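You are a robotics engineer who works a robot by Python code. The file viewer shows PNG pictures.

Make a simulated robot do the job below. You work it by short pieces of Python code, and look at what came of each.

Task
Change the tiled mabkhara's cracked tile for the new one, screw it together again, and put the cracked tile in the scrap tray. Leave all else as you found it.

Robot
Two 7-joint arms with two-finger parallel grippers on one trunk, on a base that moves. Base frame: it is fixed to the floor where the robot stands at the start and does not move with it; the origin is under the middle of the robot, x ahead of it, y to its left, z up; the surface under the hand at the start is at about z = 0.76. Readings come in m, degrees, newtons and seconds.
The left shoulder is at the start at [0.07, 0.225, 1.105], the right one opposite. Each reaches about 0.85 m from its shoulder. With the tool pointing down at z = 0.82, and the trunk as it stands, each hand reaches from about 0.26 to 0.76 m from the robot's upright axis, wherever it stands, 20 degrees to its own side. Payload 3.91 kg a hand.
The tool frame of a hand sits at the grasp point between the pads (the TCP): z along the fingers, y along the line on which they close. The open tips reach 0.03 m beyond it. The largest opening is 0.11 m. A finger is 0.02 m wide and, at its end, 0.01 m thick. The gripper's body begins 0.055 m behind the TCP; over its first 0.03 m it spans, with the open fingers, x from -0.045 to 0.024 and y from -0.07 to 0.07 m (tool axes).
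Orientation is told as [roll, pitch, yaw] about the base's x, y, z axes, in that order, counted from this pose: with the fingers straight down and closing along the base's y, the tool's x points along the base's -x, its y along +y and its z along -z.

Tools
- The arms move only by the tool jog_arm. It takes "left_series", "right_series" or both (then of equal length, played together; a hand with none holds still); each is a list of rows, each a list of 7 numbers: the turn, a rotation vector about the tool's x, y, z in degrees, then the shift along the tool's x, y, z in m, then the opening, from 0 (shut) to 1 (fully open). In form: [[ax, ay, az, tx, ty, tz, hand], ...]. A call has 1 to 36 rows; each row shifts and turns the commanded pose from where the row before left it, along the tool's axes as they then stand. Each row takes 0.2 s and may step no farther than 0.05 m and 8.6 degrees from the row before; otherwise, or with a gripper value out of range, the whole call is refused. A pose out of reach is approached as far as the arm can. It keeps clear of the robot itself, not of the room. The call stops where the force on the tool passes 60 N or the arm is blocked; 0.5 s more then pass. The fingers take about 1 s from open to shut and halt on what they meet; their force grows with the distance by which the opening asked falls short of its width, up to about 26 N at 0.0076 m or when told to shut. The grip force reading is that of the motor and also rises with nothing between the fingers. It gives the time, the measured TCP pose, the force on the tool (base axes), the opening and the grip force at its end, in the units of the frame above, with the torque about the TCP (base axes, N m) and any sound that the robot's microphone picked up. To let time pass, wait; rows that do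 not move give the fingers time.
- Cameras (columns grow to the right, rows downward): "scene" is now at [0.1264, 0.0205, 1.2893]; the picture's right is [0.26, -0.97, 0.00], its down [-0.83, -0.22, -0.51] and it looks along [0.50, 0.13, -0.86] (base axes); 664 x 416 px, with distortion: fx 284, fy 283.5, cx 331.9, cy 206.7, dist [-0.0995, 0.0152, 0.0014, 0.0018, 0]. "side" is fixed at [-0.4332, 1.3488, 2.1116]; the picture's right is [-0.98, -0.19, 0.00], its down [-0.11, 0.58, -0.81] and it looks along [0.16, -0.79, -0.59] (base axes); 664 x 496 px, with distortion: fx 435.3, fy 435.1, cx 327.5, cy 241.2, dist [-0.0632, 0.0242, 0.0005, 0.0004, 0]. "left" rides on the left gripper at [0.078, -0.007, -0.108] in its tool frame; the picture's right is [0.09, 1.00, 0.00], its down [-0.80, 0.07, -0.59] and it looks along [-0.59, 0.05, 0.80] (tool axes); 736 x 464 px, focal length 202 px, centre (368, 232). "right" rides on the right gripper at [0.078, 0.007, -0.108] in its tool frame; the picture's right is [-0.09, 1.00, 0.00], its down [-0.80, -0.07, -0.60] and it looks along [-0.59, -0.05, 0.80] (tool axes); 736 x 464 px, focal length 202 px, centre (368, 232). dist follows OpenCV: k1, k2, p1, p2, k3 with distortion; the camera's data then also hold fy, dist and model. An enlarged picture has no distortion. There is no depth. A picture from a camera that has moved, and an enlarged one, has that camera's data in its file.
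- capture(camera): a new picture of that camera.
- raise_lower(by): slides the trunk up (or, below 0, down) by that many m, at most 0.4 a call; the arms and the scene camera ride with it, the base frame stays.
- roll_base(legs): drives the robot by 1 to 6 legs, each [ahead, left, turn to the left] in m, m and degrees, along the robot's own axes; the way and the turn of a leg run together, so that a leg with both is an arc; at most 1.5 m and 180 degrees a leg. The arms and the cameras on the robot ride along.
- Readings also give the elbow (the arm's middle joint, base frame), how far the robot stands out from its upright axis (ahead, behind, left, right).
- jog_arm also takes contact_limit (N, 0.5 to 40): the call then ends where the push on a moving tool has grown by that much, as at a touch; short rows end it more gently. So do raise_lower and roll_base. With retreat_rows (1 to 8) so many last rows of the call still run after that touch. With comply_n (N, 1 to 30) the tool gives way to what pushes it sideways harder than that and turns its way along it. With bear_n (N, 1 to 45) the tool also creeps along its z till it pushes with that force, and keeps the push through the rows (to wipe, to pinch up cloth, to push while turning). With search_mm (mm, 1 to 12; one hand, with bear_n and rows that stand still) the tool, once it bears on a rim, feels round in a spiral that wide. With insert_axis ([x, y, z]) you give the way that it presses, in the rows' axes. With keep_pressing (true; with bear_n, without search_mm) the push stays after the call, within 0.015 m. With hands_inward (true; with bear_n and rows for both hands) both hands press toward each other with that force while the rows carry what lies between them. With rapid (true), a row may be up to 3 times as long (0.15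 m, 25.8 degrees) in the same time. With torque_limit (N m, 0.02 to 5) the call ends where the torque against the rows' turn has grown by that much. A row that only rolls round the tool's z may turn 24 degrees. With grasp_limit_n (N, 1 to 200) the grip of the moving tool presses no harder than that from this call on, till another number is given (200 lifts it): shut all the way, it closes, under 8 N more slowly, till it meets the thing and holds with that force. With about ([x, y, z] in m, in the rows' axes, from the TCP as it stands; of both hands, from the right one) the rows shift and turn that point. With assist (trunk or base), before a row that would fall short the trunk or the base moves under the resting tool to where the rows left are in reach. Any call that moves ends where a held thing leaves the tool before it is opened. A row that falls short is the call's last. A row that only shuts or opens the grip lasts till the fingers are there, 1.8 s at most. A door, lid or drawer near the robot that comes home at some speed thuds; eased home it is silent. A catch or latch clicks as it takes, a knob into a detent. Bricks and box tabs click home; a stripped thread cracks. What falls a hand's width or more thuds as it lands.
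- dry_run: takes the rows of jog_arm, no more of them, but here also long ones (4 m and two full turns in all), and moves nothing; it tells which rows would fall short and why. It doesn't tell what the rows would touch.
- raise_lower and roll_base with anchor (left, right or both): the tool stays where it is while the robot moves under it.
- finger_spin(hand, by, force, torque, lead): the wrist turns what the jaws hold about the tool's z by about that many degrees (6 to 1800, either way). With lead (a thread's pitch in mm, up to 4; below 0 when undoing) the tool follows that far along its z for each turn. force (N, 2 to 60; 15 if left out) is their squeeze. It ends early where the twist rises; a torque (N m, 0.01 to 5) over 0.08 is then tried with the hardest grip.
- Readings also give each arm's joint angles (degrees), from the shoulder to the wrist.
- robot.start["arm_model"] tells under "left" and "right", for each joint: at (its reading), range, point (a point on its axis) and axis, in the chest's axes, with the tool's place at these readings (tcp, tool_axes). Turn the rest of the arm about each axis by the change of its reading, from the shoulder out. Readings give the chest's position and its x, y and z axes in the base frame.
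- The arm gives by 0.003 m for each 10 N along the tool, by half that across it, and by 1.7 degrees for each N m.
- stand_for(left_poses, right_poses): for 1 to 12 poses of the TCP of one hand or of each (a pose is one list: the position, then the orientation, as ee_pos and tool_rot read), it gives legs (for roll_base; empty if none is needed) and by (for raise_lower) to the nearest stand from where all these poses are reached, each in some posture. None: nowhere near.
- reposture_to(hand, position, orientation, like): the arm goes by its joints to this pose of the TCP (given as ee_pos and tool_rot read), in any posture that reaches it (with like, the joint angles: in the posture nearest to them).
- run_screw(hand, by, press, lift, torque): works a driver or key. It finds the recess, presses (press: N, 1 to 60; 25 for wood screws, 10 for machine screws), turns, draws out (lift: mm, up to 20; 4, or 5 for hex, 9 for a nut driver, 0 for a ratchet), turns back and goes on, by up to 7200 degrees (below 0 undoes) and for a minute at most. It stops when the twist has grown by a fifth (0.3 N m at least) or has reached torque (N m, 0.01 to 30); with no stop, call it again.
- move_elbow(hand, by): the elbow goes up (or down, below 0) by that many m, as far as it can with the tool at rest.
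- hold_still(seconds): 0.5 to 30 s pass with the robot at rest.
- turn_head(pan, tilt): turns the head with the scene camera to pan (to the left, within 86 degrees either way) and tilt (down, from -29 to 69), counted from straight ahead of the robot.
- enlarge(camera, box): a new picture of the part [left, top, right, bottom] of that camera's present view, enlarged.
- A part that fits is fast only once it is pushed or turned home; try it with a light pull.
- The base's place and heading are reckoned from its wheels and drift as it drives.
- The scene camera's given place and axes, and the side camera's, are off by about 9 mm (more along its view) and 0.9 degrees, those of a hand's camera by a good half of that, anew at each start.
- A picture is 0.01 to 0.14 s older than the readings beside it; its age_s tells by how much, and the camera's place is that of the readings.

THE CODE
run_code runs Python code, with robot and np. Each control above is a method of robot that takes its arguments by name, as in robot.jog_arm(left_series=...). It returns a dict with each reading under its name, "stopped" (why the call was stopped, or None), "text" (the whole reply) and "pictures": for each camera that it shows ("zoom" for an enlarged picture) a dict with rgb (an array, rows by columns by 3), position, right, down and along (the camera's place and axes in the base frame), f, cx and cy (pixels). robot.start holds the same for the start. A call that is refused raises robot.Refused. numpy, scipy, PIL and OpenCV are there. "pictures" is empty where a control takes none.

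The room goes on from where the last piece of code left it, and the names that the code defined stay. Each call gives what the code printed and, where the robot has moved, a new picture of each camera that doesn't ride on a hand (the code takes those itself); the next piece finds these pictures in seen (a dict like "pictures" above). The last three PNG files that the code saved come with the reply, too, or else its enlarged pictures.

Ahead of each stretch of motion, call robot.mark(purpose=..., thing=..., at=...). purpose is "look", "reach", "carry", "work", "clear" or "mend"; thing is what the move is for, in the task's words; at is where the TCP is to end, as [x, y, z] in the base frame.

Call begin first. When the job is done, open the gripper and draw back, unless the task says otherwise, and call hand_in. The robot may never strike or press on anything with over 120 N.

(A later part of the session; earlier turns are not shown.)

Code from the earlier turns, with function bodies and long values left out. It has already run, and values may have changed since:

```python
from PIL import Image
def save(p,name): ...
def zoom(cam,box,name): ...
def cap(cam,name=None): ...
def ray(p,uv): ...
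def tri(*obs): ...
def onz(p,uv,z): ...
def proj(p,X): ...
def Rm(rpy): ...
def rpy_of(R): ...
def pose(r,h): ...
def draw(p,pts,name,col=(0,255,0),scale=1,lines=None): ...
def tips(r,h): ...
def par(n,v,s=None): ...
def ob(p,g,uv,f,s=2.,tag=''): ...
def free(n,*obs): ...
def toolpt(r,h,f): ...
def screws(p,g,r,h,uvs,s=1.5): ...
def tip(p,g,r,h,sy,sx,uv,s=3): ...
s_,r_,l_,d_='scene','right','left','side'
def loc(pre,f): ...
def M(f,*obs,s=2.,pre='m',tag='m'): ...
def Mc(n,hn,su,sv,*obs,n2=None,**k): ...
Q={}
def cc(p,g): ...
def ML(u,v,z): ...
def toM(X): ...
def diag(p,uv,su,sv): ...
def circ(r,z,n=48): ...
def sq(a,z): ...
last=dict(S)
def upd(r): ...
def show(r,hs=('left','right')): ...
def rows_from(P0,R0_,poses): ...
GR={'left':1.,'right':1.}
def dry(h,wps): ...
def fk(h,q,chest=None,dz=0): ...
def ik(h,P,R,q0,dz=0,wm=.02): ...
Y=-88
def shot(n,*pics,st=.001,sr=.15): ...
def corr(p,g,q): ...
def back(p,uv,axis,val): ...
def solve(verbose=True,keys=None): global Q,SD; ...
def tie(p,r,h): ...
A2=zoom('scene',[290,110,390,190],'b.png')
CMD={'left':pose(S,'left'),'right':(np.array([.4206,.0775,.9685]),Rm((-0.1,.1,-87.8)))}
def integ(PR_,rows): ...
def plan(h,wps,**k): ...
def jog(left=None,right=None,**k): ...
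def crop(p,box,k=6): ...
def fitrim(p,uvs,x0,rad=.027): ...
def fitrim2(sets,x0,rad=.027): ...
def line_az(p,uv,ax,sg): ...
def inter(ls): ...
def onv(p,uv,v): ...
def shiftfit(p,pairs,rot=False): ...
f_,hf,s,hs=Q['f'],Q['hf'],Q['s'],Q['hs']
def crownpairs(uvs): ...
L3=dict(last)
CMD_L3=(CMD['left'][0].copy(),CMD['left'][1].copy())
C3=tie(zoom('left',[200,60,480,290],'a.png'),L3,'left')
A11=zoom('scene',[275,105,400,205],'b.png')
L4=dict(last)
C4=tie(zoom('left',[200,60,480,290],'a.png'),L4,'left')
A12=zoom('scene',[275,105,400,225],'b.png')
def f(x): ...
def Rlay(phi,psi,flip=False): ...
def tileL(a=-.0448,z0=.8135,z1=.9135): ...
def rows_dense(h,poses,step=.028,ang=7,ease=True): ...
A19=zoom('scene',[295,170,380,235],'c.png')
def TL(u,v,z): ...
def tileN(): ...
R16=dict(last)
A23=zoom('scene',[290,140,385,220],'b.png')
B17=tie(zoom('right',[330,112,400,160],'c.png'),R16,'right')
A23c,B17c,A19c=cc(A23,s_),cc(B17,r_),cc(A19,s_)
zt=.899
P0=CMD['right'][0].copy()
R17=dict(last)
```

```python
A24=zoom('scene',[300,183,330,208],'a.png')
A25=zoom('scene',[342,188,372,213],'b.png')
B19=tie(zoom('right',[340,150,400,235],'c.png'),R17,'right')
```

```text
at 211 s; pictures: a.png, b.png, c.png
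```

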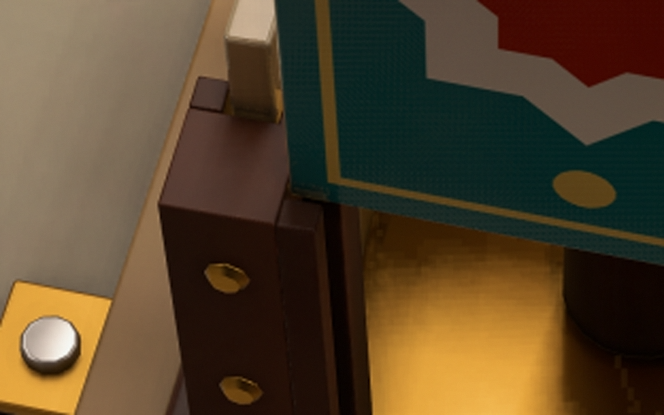

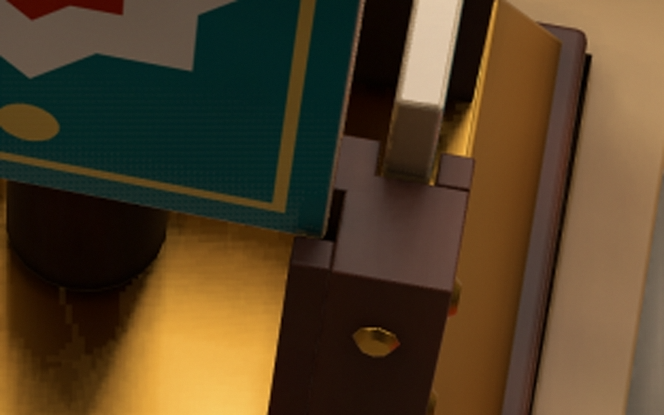

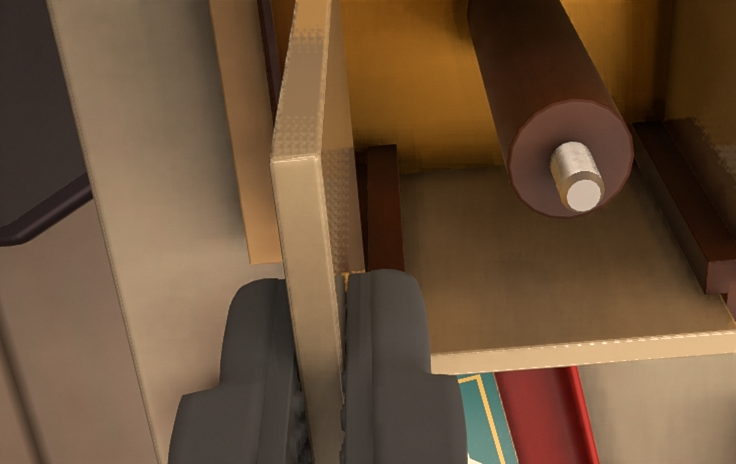

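```python
P0=CMD['right'][0].copy()
rows=plan('right',[(P0+[-.0008,0,0],None,0)],n=1,ease=False)
rows+=plan('right',[(P0+[-.0008,0,-.014],None,0)],n=6,ease=False,start=integ(CMD['right'],rows))
r=jog(right=rows,contact_limit=4)
R18=dict(last)
A24=zoom('scene',[295,170,380,225],'a.png')
B18=tie(zoom('right',[330,112,400,160],'b.png'),R18,'right')
```

```text
stopped: None t 213.4
right ee_pos=[0.3738, 0.0742, 0.9894] tool_rot=[0.0, 0.3, -88.0] force=[0.6, 0.5, -0.8] torque=[0.05, -0.07, 0.03] finger_gap=0.0052 finger_force=26.3 joint angles=[135.0, 1.7, -106.0, 101.5, -65.2, 40.9, -79.5]
  > right joints allow a turn about the tool's z of: [250.0, -120.0]
  meas-cmd right [-0.3  1.2 -0.5]
at 213 s; pictures: scene, side, a.png, b.png
```

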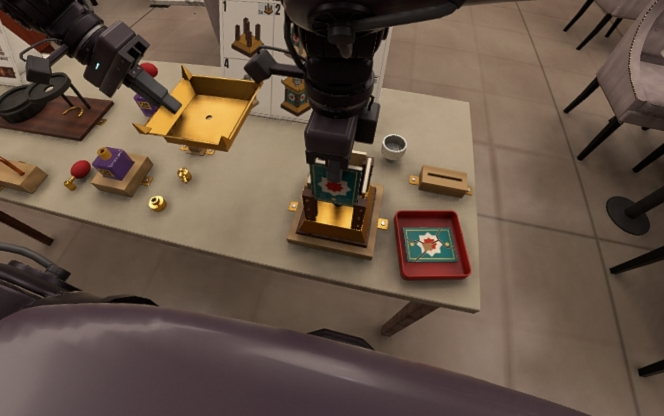

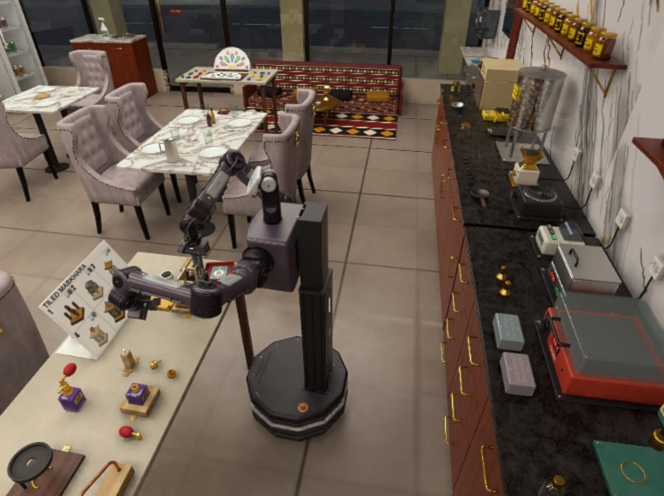

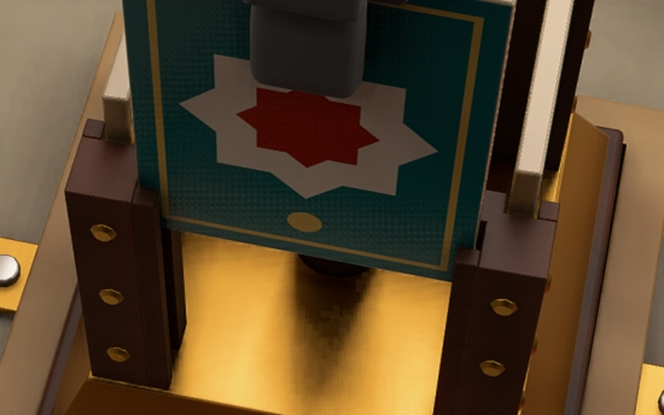

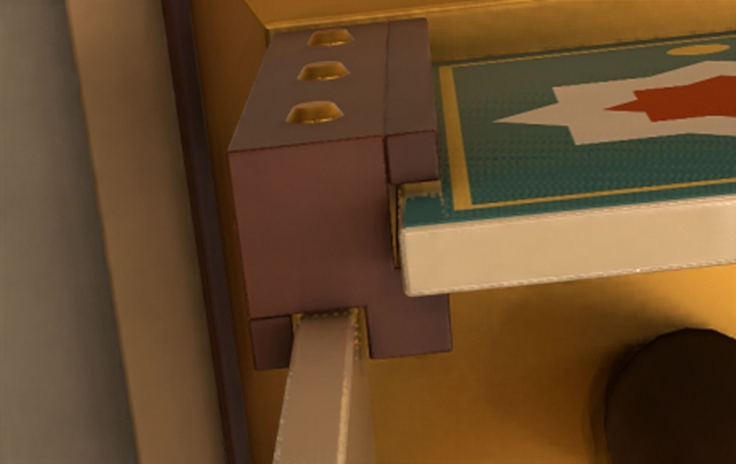

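```python
P0=CMD['right'][0].copy()
rows=plan('right',[((P0[0]+.0004,P0[1],.927),None,0)],n=7,ease=False)
rows+=[[0,0,0,0,0,.002,0]]*6
r=jog(right=rows,contact_limit=6)
R19=dict(last)
B20=tie(zoom('right',[270,110,460,290],'a.png'),R19,'right')
A26=zoom('scene',[290,150,385,230],'b.png')
```

```text
stopped: stopped in row 12 (right hand): the force on the tool changed by as much as was asked; the commanded pose now lies on the row's line, as far along as the tool got t 217.5
right ee_pos=[0.374, 0.073, 0.9214] tool_rot=[-0.1, 0.3, -88.0] force=[1.4, 0.4, -0.6] torque=[-0.01, -0.04, 0.01] finger_gap=0.0052 finger_force=25.8 joint angles=[127.4, 0.1, -109.9, 103.8, -61.1, 31.6, -76.7]
  > right joints allow a turn about the tool's z of: [250.0, -110.0]
  > stopped in row 12 (right hand): the force on the tool changed by as much as was asked; the commanded pose now lies on the row's line, as far along as the tool got
  meas-cmd right [0. 0. 0.]
at 218 s; pictures: scene, side, a.png, b.png
```

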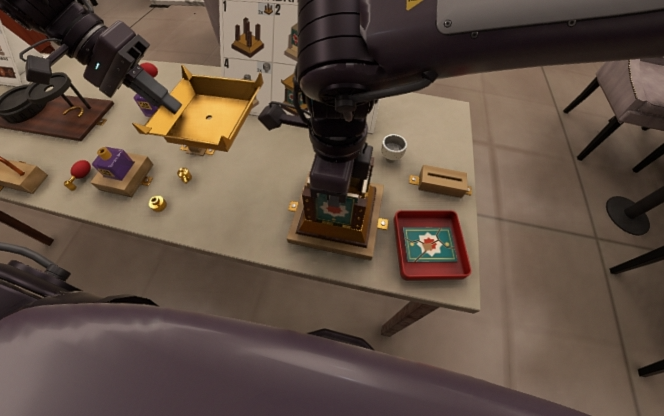

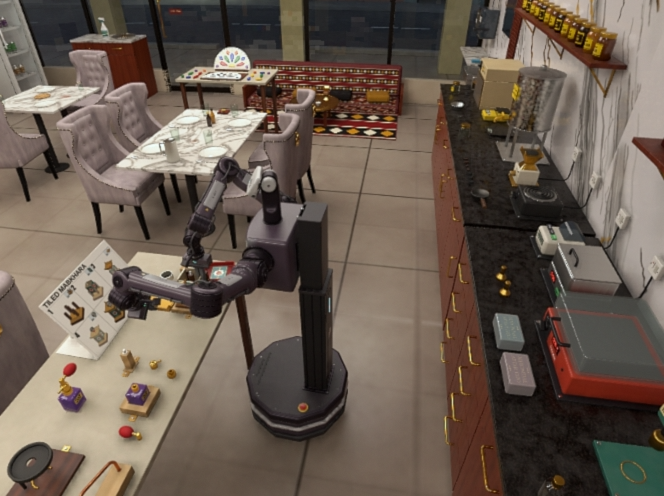

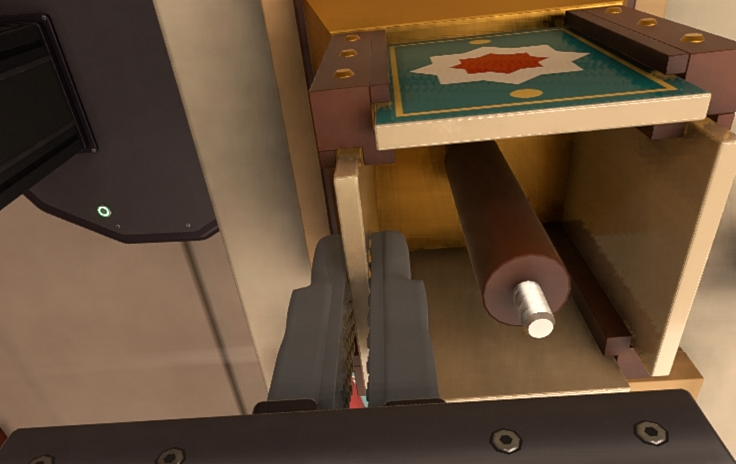

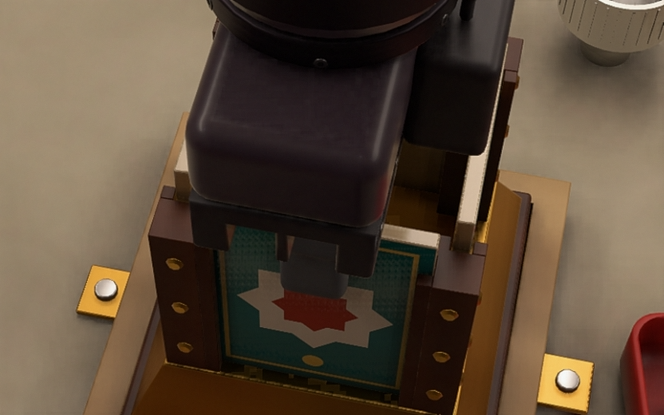

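```python
CUPXY=np.array([.6046,-.0113])
robot.mark(purpose='clear',thing='new tile',at=[*CUPXY,.87])
P0=CMD['right'][0].copy()
rows=[[0,0,0,0,0,0,.2]]; GR['right']=.2
rows+=plan('right',[(P0+[0,0,.035],None,.2),(P0+[.012,-.015,.065],(0,0,Y),.25),((.50,-.015,.995),None,.45),((.595,-.012,.96),None,.66),((*CUPXY,.865),None,.68)],step=.026)
r=jog(right=rows)
R20=dict(last)
A27=zoom('scene',[290,140,385,230],'a.png')
robot.mark(purpose='carry',thing='crown of the mabkhara',at=list(CMD_L3[0]))
Pt=CMD_L3[0]+[0,.001,0]
r=jog(left=plan('left',[(Pt+[0,.06,.058],None,0),(Pt+[0,.005,.046],CMD_L3[1],0),(Pt+[0,0,.027],None,0)],step=.022))
L6=dict(last)
C5=tie(zoom('left',[200,60,480,290],'b.png'),L6,'left')
A28=zoom('scene',[275,105,400,225],'c.png')
```

```text
stopped: None t 222.5
right ee_pos=[0.6056, -0.0114, 0.8657] tool_rot=[-0.1, -0.5, -87.9] force=[-0.4, -0.5, -0.5] torque=[-0.01, 0.02, 0.02] finger_gap=0.0743 finger_force=0.2 joint angles=[109.9, -6.9, -131.2, 53.5, -65.0, 40.9, -119.9]
  > right joints allow a turn about the tool's z of: [300.0, -70.0]
  meas-cmd right [ 1.  -0.1  0.7]
stopped: None t 225.8
left ee_pos=[0.4151, 0.1489, 0.978] tool_rot=[-38.2, 0.1, 1.8] force=[-0.3, 0.1, -2.4] torque=[0.18, -0.01, 0.01] finger_gap=0.0022 finger_force=26.1 joint angles=[-27.7, 118.3, 34.1, 124.7, -37.7, 39.2, 164.8]
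  > left joints allow a turn about the tool's z of: [350.0, -10.0]
  meas-cmd left [-1.9692 -2.5481  0.8908]
at 226 s; pictures: scene, side, a.png, b.png, c.png
```

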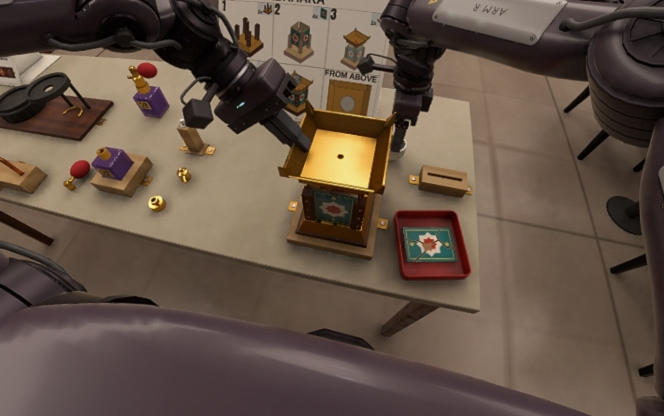

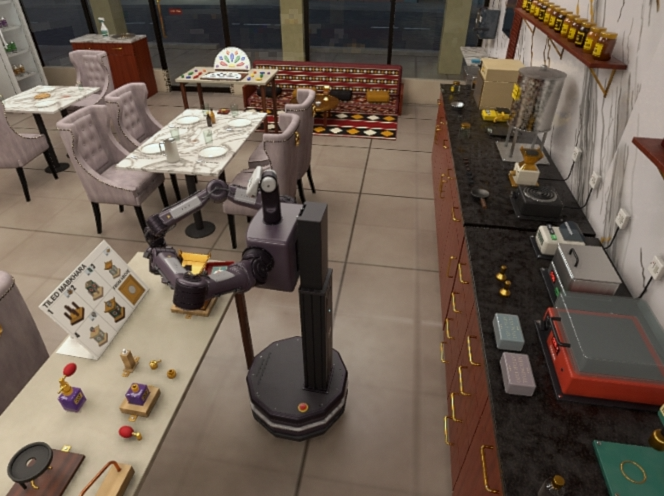

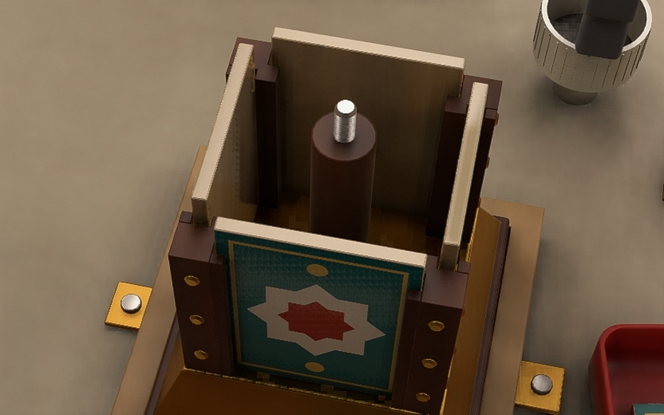

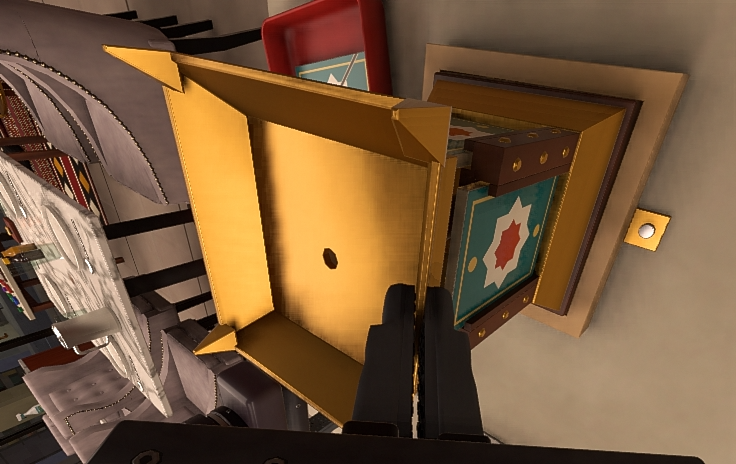

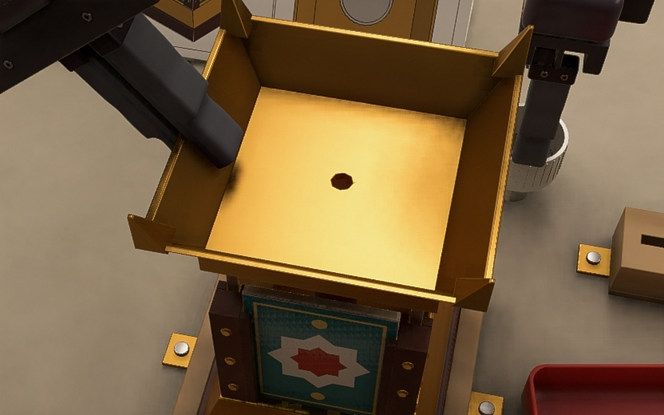

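```python
def statics(uvs):
    pts=[ML(-.085,.085,Q['hp']),ML(-.085,-.085,Q['hp']),ML(0,Q['b'],Q['hb'])]+[ML(-Q['sa'],Q['sf'],Q[h]) for h in('h1','h2','h3')]
    return list(zip(pts,uvs))
for nm,Cx,Lx,uvs,Ax,huv in (('seated',C3,L3,[(678,71),(401,40),(635,240),(486,172),(521,165),(547,157)],A11,(344,264)),('lifted',C4,L4,[(688,74),(429,44),(649,229),(520,165),(547,157),(568,152)],A12,(342,177.5)),('now',C5,L6,[(688,74),(426,44),(647,230),(516,166),(543,158),(565,152)],A28,(342,181))):
    c=cc(Cx,l_); x,e=shiftfit(c,statics(uvs)); c['position']=c['position']+x
    X,err=tri((c,(330,258)),(cc(Ax,s_),huv)); print(nm,x*1000,np.abs(e).max().round(1),'hole',X,err,'TCP',pose(Lx,'left')[0]+x, 'scene on z',onz(cc(Ax,s_),huv,Q['hf']+.0005+pose(Lx,'left')[0][2]-L3['left_ee_pos'][2]))
print('stud',onz(cc(A27,s_),(346,106),.9336),onz(cc(A11,s_),(342,244),.9336))
A29=zoom('scene',[325,142,357,168],'a.png')
print(onz(cc(A29,s_),(332,207),.948))
```

```text
seated [-0.3432  0.2225 -1.7639] 3.3 hole [0.4199 0.0745 0.9193] [0.0001, 0.0001] TCP [0.416  0.1496 0.9491] scene on z [0.4187 0.0742 0.9211]
lifted [ 0.4549  1.4318 -2.7837] 2.4 hole [0.4194 0.0755 0.95  ] [0.0005, 0.0005] TCP [0.4152 0.1507 0.979 ] scene on z [0.4184 0.0752 0.952 ]
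now [ 0.4277  1.4267 -3.2179] 3.7 hole [0.4195 0.0757 0.9462] [0.0007, 0.0007] TCP [0.4155 0.1503 0.9748] scene on z [0.4187 0.0754 0.9482]
stud [0.4184 0.0755 0.9336] [0.4184 0.0754 0.9336]
[0.4221 0.0754 0.948 ]
at 226 s; pictures: a.png
```

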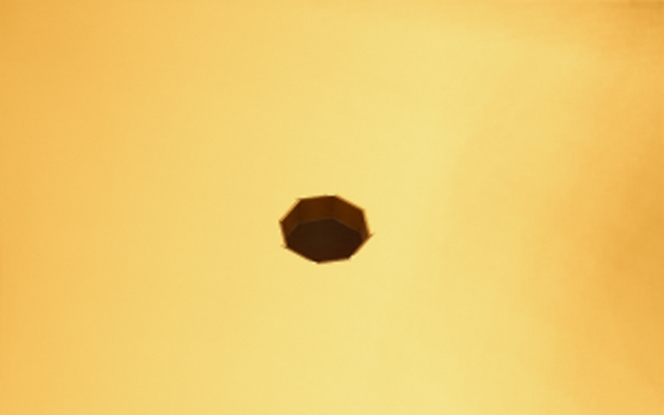

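```python
P0=CMD['left'][0].copy()
r=jog(left=plan('left',[(P0+[0,0,-.031],None,0)],n=11,ease=False),contact_limit=5)
L7=dict(last)
C6=tie(zoom('left',[200,60,480,290],'a.png'),L7,'left')
A30=zoom('scene',[275,105,400,205],'b.png')
```

```text
stopped: None t 228.2
left ee_pos=[0.4155, 0.1496, 0.9495] tool_rot=[-38.6, -0.1, 1.7] force=[0.8, 0.7, 2.5] torque=[-0.08, -0.02, 0.05] finger_gap=0.0022 finger_force=25.6 joint angles=[-31.3, 118.2, 32.2, 124.9, -35.1, 35.7, 162.5]
  > left joints allow a turn about the tool's z of: [350.0, -10.0]
  meas-cmd left [-1.5692 -1.8481  3.3908]
at 228 s; pictures: scene, side, a.png, b.png
```

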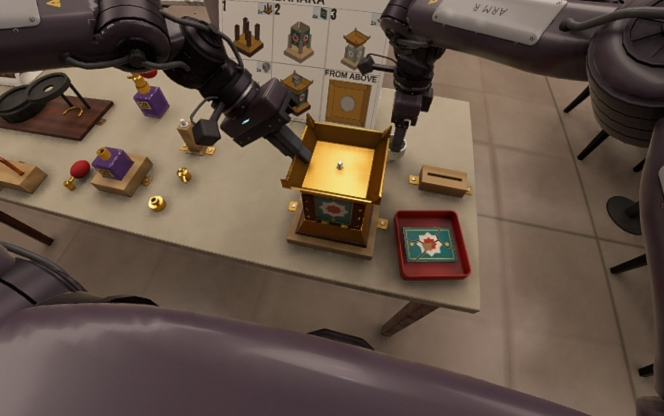

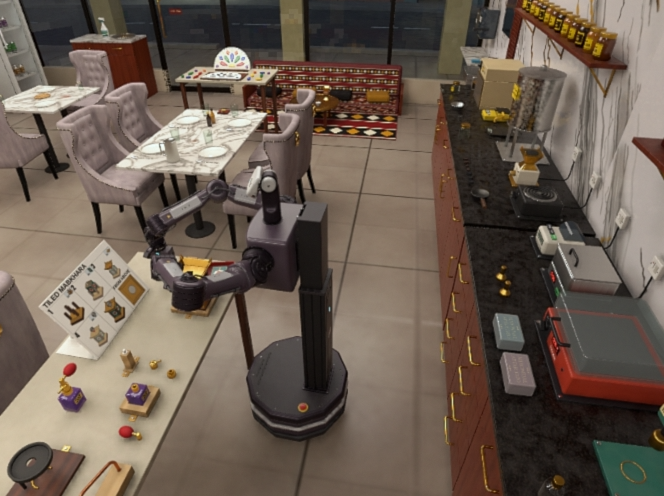

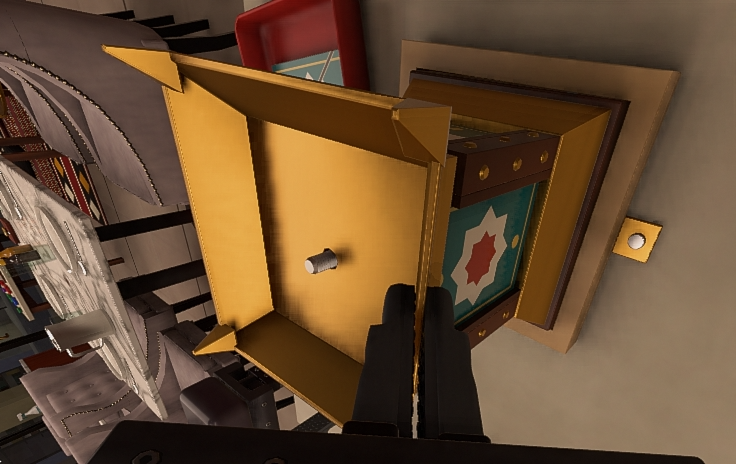

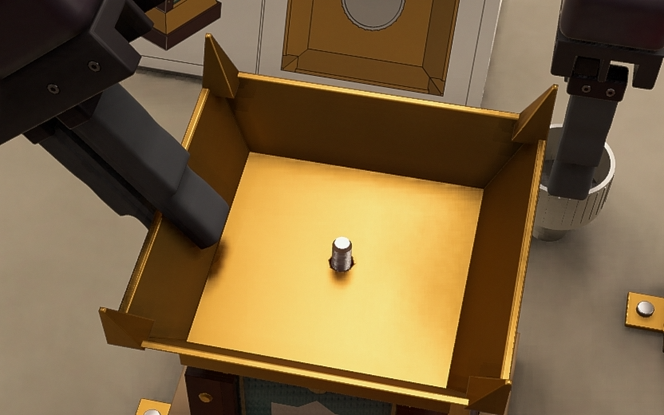

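```python
robot.mark(purpose='clear',thing='crown of the mabkhara',at=[.43,.33,1.04])
P0,R0c=CMD['left']
rows=plan('left',[(P0+[0,0,.002],None,.2)],n=1,ease=False); st=integ(CMD['left'],rows)
rows+=[[0,0,0,0,0,0,.2]]; GR['left']=.2
rows+=plan('left',[(st[0]-R0c[:,2]*.04,None,.22),((.425,.26,1.03),(-30,0,2),.6),((.43,.34,1.04),(-24,0,2),1.)],step=.025,start=st)
r=jog(left=rows)
A31=zoom('scene',[275,105,400,205],'a.png')
robot.mark(purpose='reach',thing='screw cup of the mabkhara',at=[*CUPXY,.807])
r=jog(right=plan('right',[((*CUPXY,.807),(0,0,Y),.6)],n=6))
R21=dict(last)
B21=tie(zoom('right',[270,140,460,280],'b.png'),R21,'right')
Image.fromarray(B21['rgb']).save('b.png')
```

```text
stopped: None t 231.3
left ee_pos=[0.4293, 0.3391, 1.0404] tool_rot=[-24.1, -0.2, 1.5] force=[-0.7, 0.2, -0.3] torque=[-0.03, 0.0, 0.0] finger_gap=0.1098 finger_force=0.0 joint angles=[-6.3, 126.3, 13.5, 104.4, -67.0, 56.8, 127.3]
  > left joints allow a turn about the tool's z of: [320.0, -50.0]
  meas-cmd left [-0.7 -0.9  0.4]
stopped: None t 233.7
right ee_pos=[0.604, -0.012, 0.8075] tool_rot=[0.3, -0.5, -87.8] force=[-0.9, 0.0, -0.2] torque=[-0.01, -0.01, 0.04] finger_gap=0.066 finger_force=0.1 joint angles=[101.8, -6.9, -129.8, 50.6, -63.3, 33.9, -120.6]
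  > right joints allow a turn about the tool's z of: [310.0, -70.0]
  meas-cmd right [-0.6 -0.7  0.5]
at 234 s; pictures: scene, side, a.png, b.png
```

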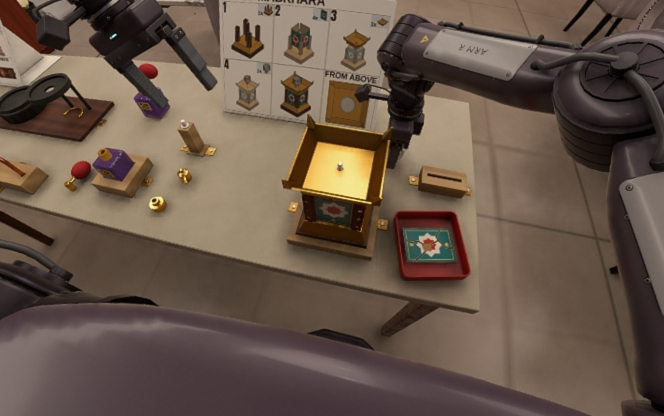

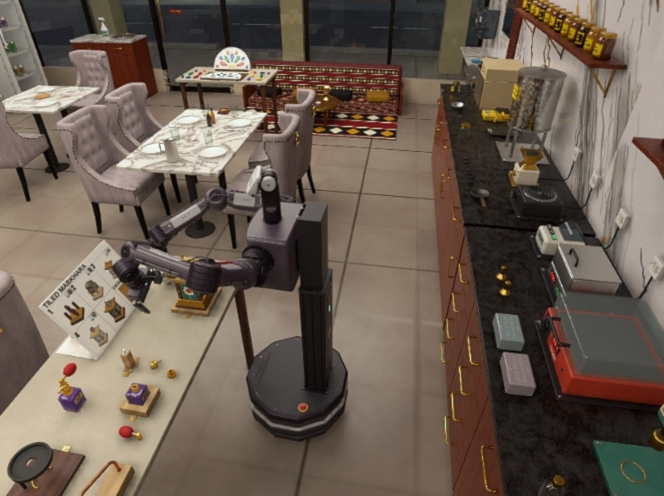

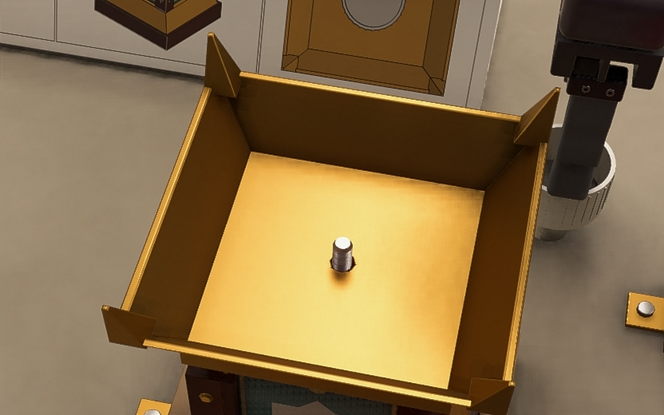

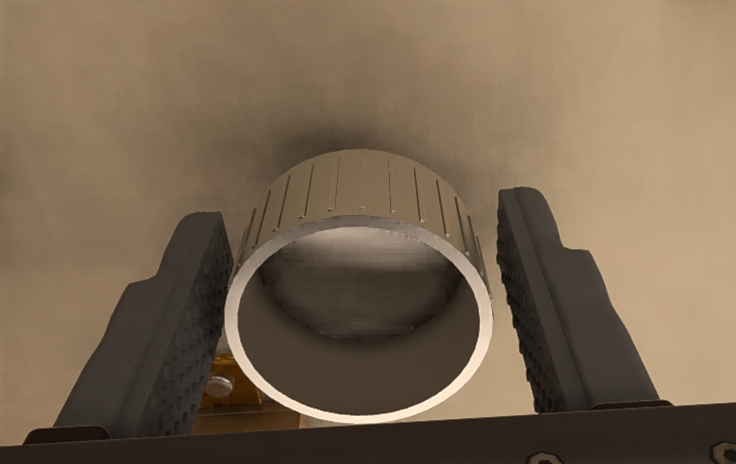

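```python
r=jog(right=[[0,0,0,0,0,0,0]],grasp_limit_n=22)
R22=dict(last)
B22=tie(zoom('right',[270,140,460,280],'a.png'),R22,'right')
robot.mark(purpose='carry',thing='screw cup of the mabkhara',at=[.4196,.0758,.977])
P0=CMD['right'][0].copy()
r=jog(right=plan('right',[(P0+[0,0,.06],None,0),((.597,-.008,.985),None,0),((.545,.018,1.04),None,0),((.435,.069,1.04),None,0),((.4198,.0763,1.015),None,0),((.4198,.0763,.99),(0,0,Y),0)],step=.026))
R23=dict(last)
B23=tie(zoom('right',[270,110,460,280],'a.png'),R23,'right')
A32=zoom('scene',[305,125,375,185],'b.png')
C7=tie(cap('left','c.png'),last,'left'); L8=dict(last)
```

```text
stopped: None t 235.6
right ee_pos=[0.6039, -0.0121, 0.8077] tool_rot=[-0.2, -0.3, -88.0] force=[0.7, -0.3, -0.2] torque=[0.01, 0.01, -0.02] finger_gap=0.0537 finger_force=21.0 joint angles=[101.7, -7.1, -130.0, 50.0, -63.5, 34.6, -120.7]
  > right joints allow a turn about the tool's z of: [310.0, -70.0]
  meas-cmd right [-0.7 -0.8  0.7]
stopped: None t 240.3
right ee_pos=[0.4182, 0.0767, 0.9891] tool_rot=[-0.2, -0.3, -88.1] force=[-0.4, 0.5, -1.1] torque=[0.0, -0.01, -0.04] finger_gap=0.0537 finger_force=20.3 joint angles=[133.8, -2.0, -110.9, 91.5, -66.1, 43.0, -87.4]
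  > right joints allow a turn about the tool's z of: [260.0, -110.0]
  meas-cmd right [-1.6  0.4 -0.9]
at 240 s; pictures: scene, side, a.png, b.png, c.png
```

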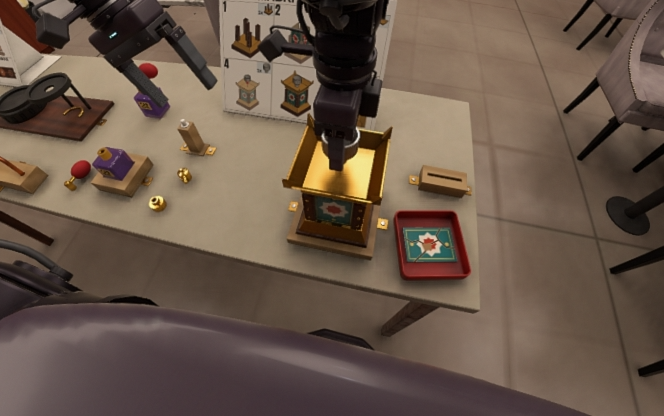

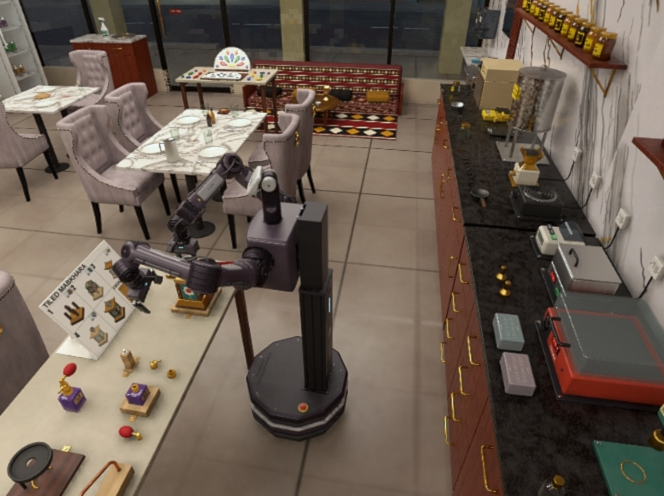

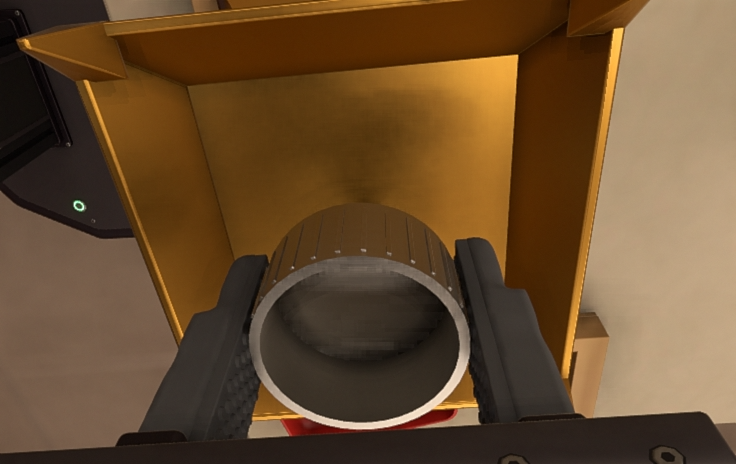

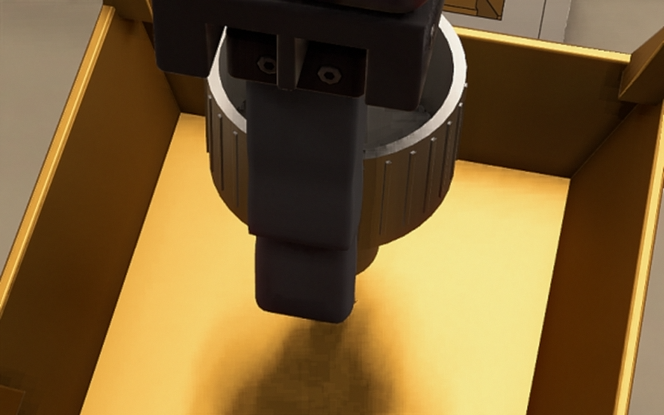

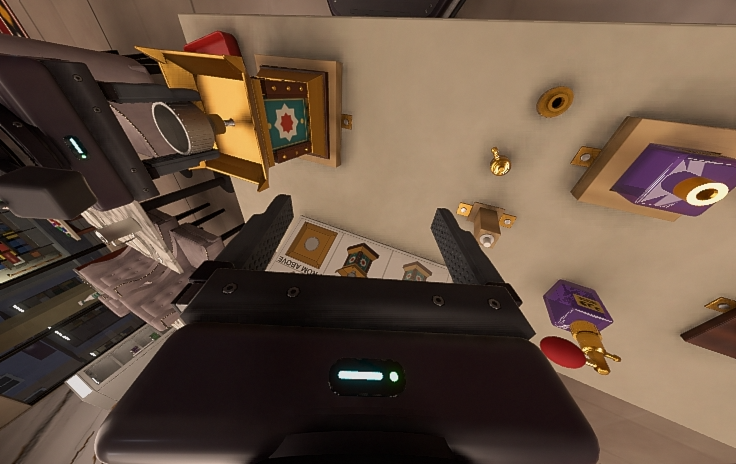

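```python
C8=tie(zoom('left',[145,85,265,165],'c.png'),L8,'left')
c=cc(B23,r_); x,e=shiftfit(c,[(ML(-f_,f_,hf),(188,86)),(ML(f_,f_,hf),(517,55)),(ML(-s,s,hs),(20,43))]); print('hand shift',x*1000,e.round(1))
c['position']=c['position']+x
X,e=fitrim(c,[(250,345),(470,339),(360,256),(362,429)],[.42,.076,.996]); print('rim',X,e)
X2,e=fitrim(cc(B22,r_),[(224,322),(493,315),(360,214),(362,424)],[.6,-.01,.815]); P_,R_=pose(R22,'right'); print('in tool',R_.T@(X2-P_))
def circW(c0,r,n=48):
    P=[np.array(c0)+[r*np.cos(a),r*np.sin(a),0] for a in np.linspace(0,2*np.pi,n+1)]; return list(zip(P[:-1],P[1:]))
zt=.9961
L=circW([.4196,.0758,zt],.027)+circW([.4196,.0758,zt-.03],.027)+circW([.4196,.0758,zt-.056],.012)+circW([.4196,.0758,.9336],.003)+sq(f_,hf)
draw(cc(A32,s_),[],'a.png',lines=L,scale=1.5); draw(cc(C8,l_),[],'b.png',lines=L,scale=1.5)
```

```text
hand shift [1.5192 0.7589 0.0338] [-1.2  0.5  0.3  0.1  0.6 -0.4]
rim [0.4198 0.0771 0.9956] [-0. -0.  0.  0.]
in tool [-0.0004  0.0001 -0.0073]
at 240 s; pictures: c.png, a.png, b.png
```

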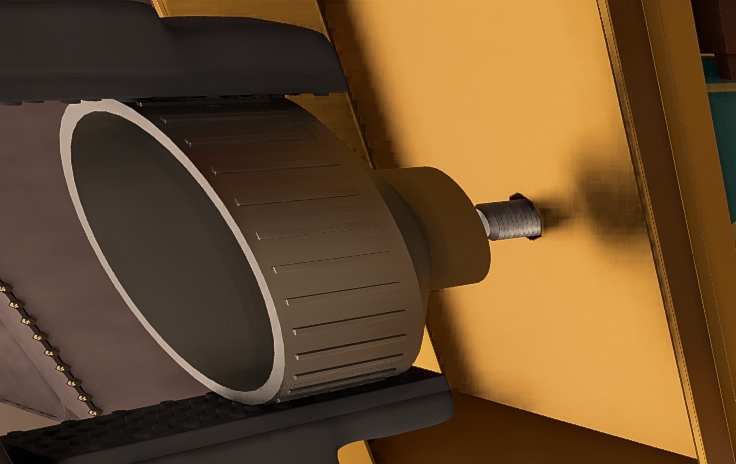

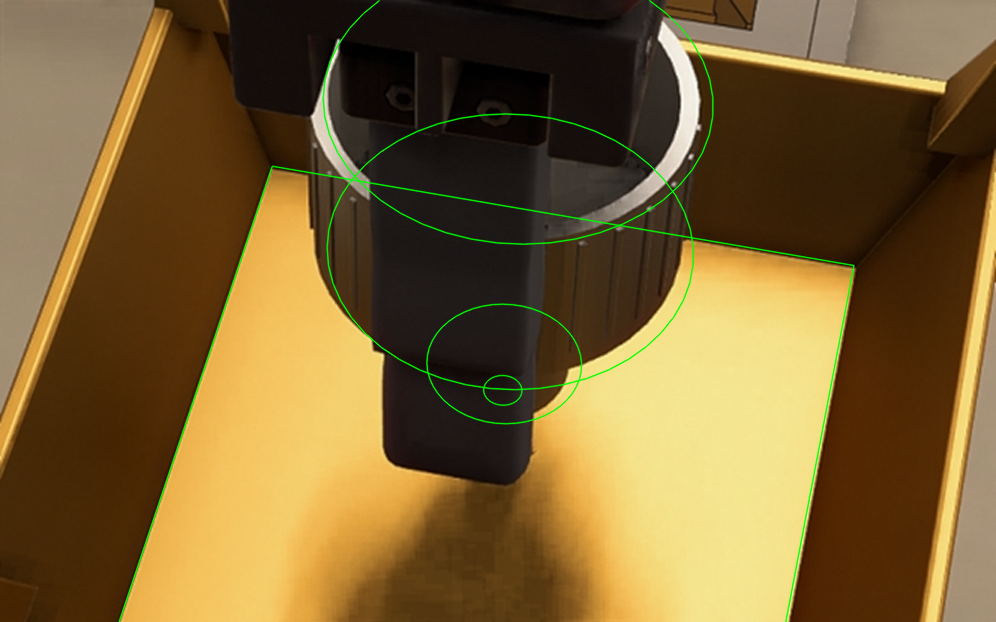

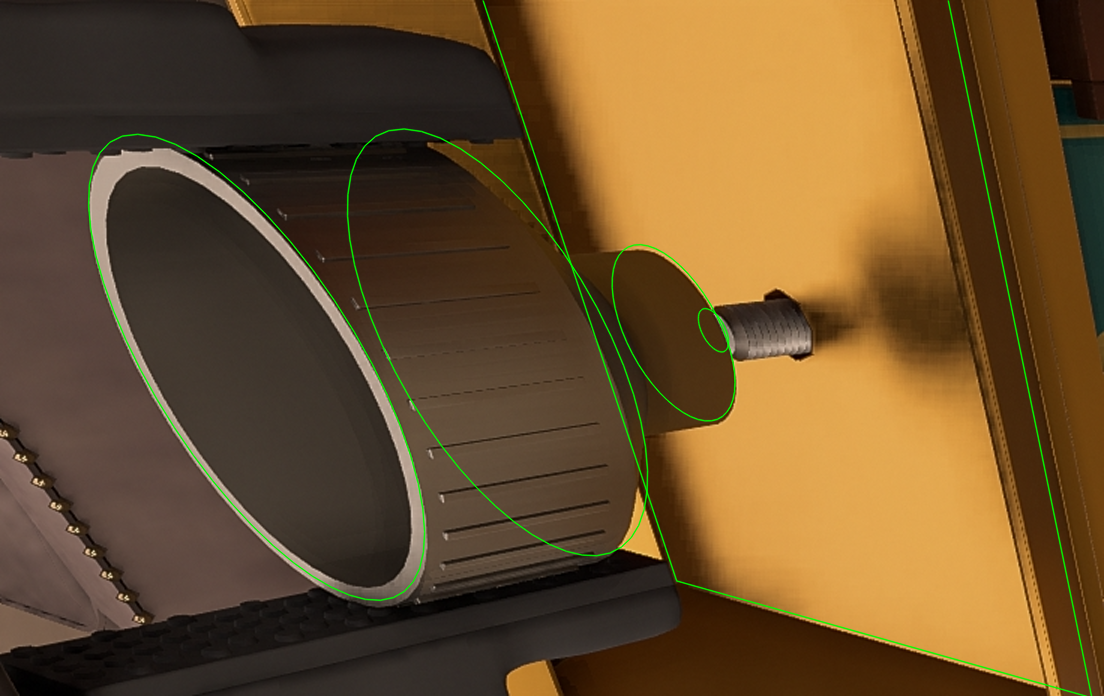

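```python
P0=CMD['right'][0].copy()
rows=plan('right',[(P0+[0,-.0014,-.002],None,0)],n=2,ease=False)
rows+=plan('right',[(P0+[0,-.0014,-.018],None,0)],n=8,ease=False,start=integ(CMD['right'],rows))
r=jog(right=rows,contact_limit=3)
R24=dict(last)
C9=tie(zoom('left',[145,85,265,165],'c.png'),last,'left')
A33=zoom('scene',[305,125,375,185],'b.png')
zt=r['right_ee_pos'][2]+.0072
L=circW([.4196,.0758,zt],.027)+circW([.4196,.0758,zt-.056],.012)+sq(f_,hf)
draw(cc(A33,s_),[],'b.png',lines=L,scale=1.2); draw(cc(C9,l_),[],'c.png',lines=L,scale=1.2)
```

```text
stopped: stopped in row 10 (right hand): the force on the tool changed by as much as was asked; the commanded pose now lies on the row's line, as far along as the tool got t 242.9
right ee_pos=[0.4201, 0.0752, 0.9748] tool_rot=[-0.1, -0.4, -88.1] force=[-0.6, -2.0, -0.2] torque=[-0.06, -0.08, -0.01] finger_gap=0.0537 finger_force=20.5 joint angles=[132.1, -2.0, -111.5, 92.4, -65.3, 40.9, -86.6]
  > right joints allow a turn about the tool's z of: [260.0, -110.0]
  > stopped in row 10 (right hand): the force on the tool changed by as much as was asked; the commanded pose now lies on the row's line, as far along as the tool got
  meas-cmd right [0. 0. 0.]
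at 243 s; pictures: scene, side, b.png, c.png
```

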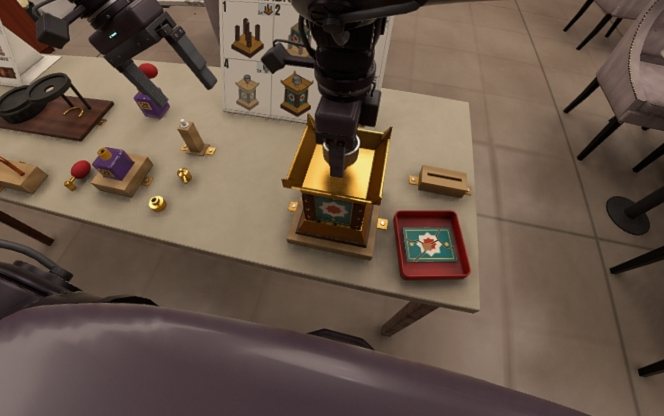

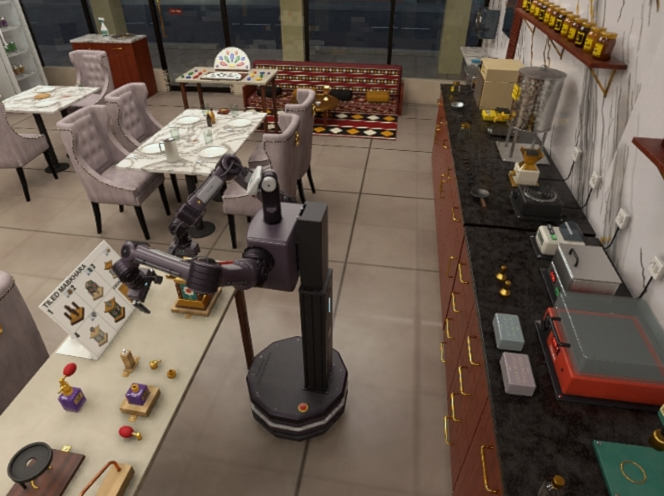

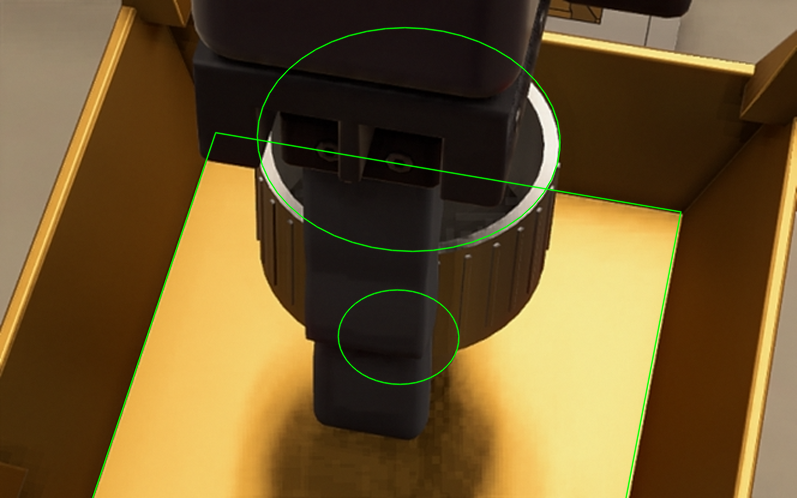

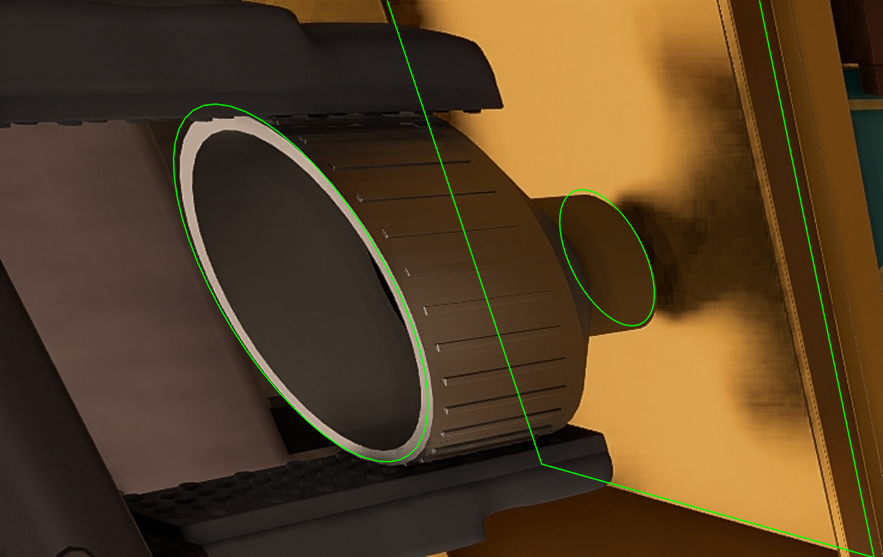

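```python
robot.mark(purpose='work',thing='screw cup of the mabkhara',at=[.4196,.0758,.969])
r=upd(robot.finger_spin(hand='right',by=1800,force=20,torque=.6,lead=1.25)); show(r,['right'])
R25=dict(last)
C10=tie(zoom('left',[145,85,265,165],'c.png'),last,'left')
A34=zoom('scene',[290,110,390,190],'b.png')
L=circW([.4196,.0758,.9765],.027)+circW([.4196,.0758,.9206],.012)
draw(cc(A34,s_),[],'b.png',lines=L,scale=1.2); draw(cc(C10,l_),[],'c.png',lines=L,scale=1.2)
```

```text
stopped: None t 301.2
right ee_pos=[0.4182, 0.0746, 0.9702] tool_rot=[0.4, 0.0, 31.8] force=[-0.1, 0.4, 0.1] torque=[0.01, -0.01, -0.01] finger_gap=0.0679 finger_force=0.1 joint angles=[117.2, 0.8, -96.2, 88.3, -84.6, 27.4, 145.6]
  > fingers rolled: 1140.0
  > strokes: 7
at 301 s; pictures: scene, side, b.png, c.png
```

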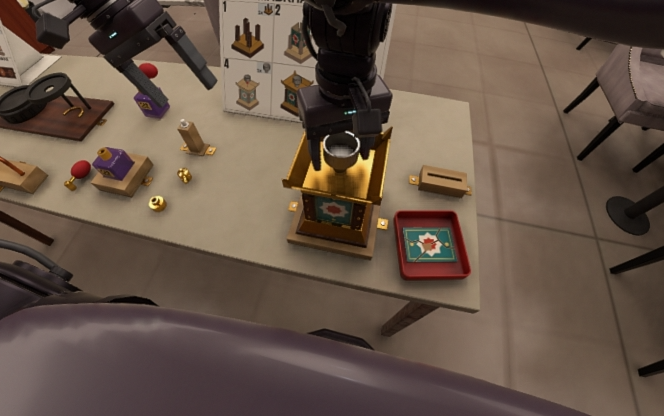

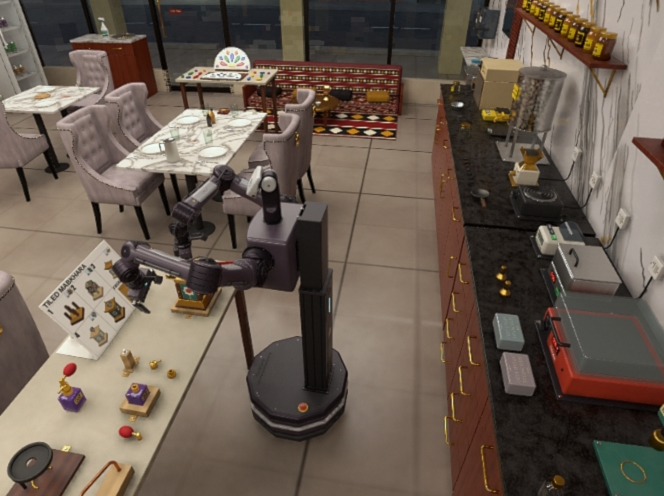

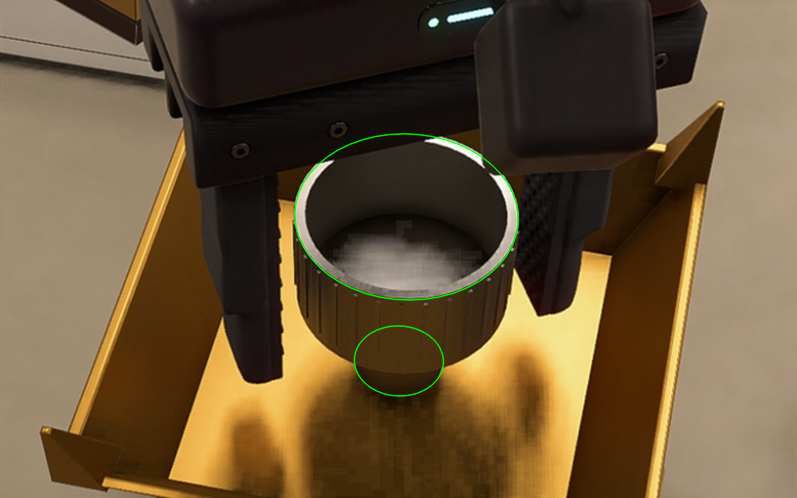

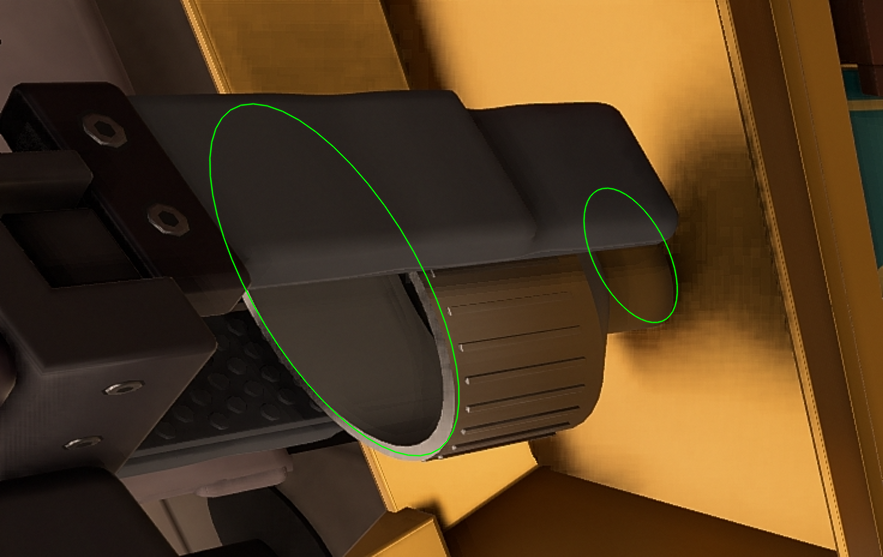

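```python
r=upd(robot.finger_spin(hand='right',by=1080,force=20,torque=.6,lead=1.25)); show(r,['right'])
R26=dict(last)
C11=tie(zoom('left',[145,85,265,165],'c.png'),last,'left')
A35=zoom('scene',[290,110,390,190],'b.png')
Image.fromarray(np.hstack([crop(A2,(340,150,450,330),3),crop(A34,(340,150,450,330),3),crop(A35,(340,150,450,330),3)])).save('a.png')
```

```text
stopped: it turns too hard, or the strokes slip, at about 0.55 N m t 344.6
right ee_pos=[0.4195, 0.0765, 0.969] tool_rot=[0.0, -0.3, -161.8] force=[0.7, 0.4, -0.9] torque=[0.0, -0.02, 0.02] finger_gap=0.0682 finger_force=0.1 joint angles=[129.7, -1.4, -109.7, 92.0, -67.5, 39.0, -13.9]
  > fingers rolled: 363.0
  > strokes: 5
  > stopped: it turns too hard, or the strokes slip, at about 0.55 N m
at 345 s; pictures: scene, side, c.png, b.png, a.png
```

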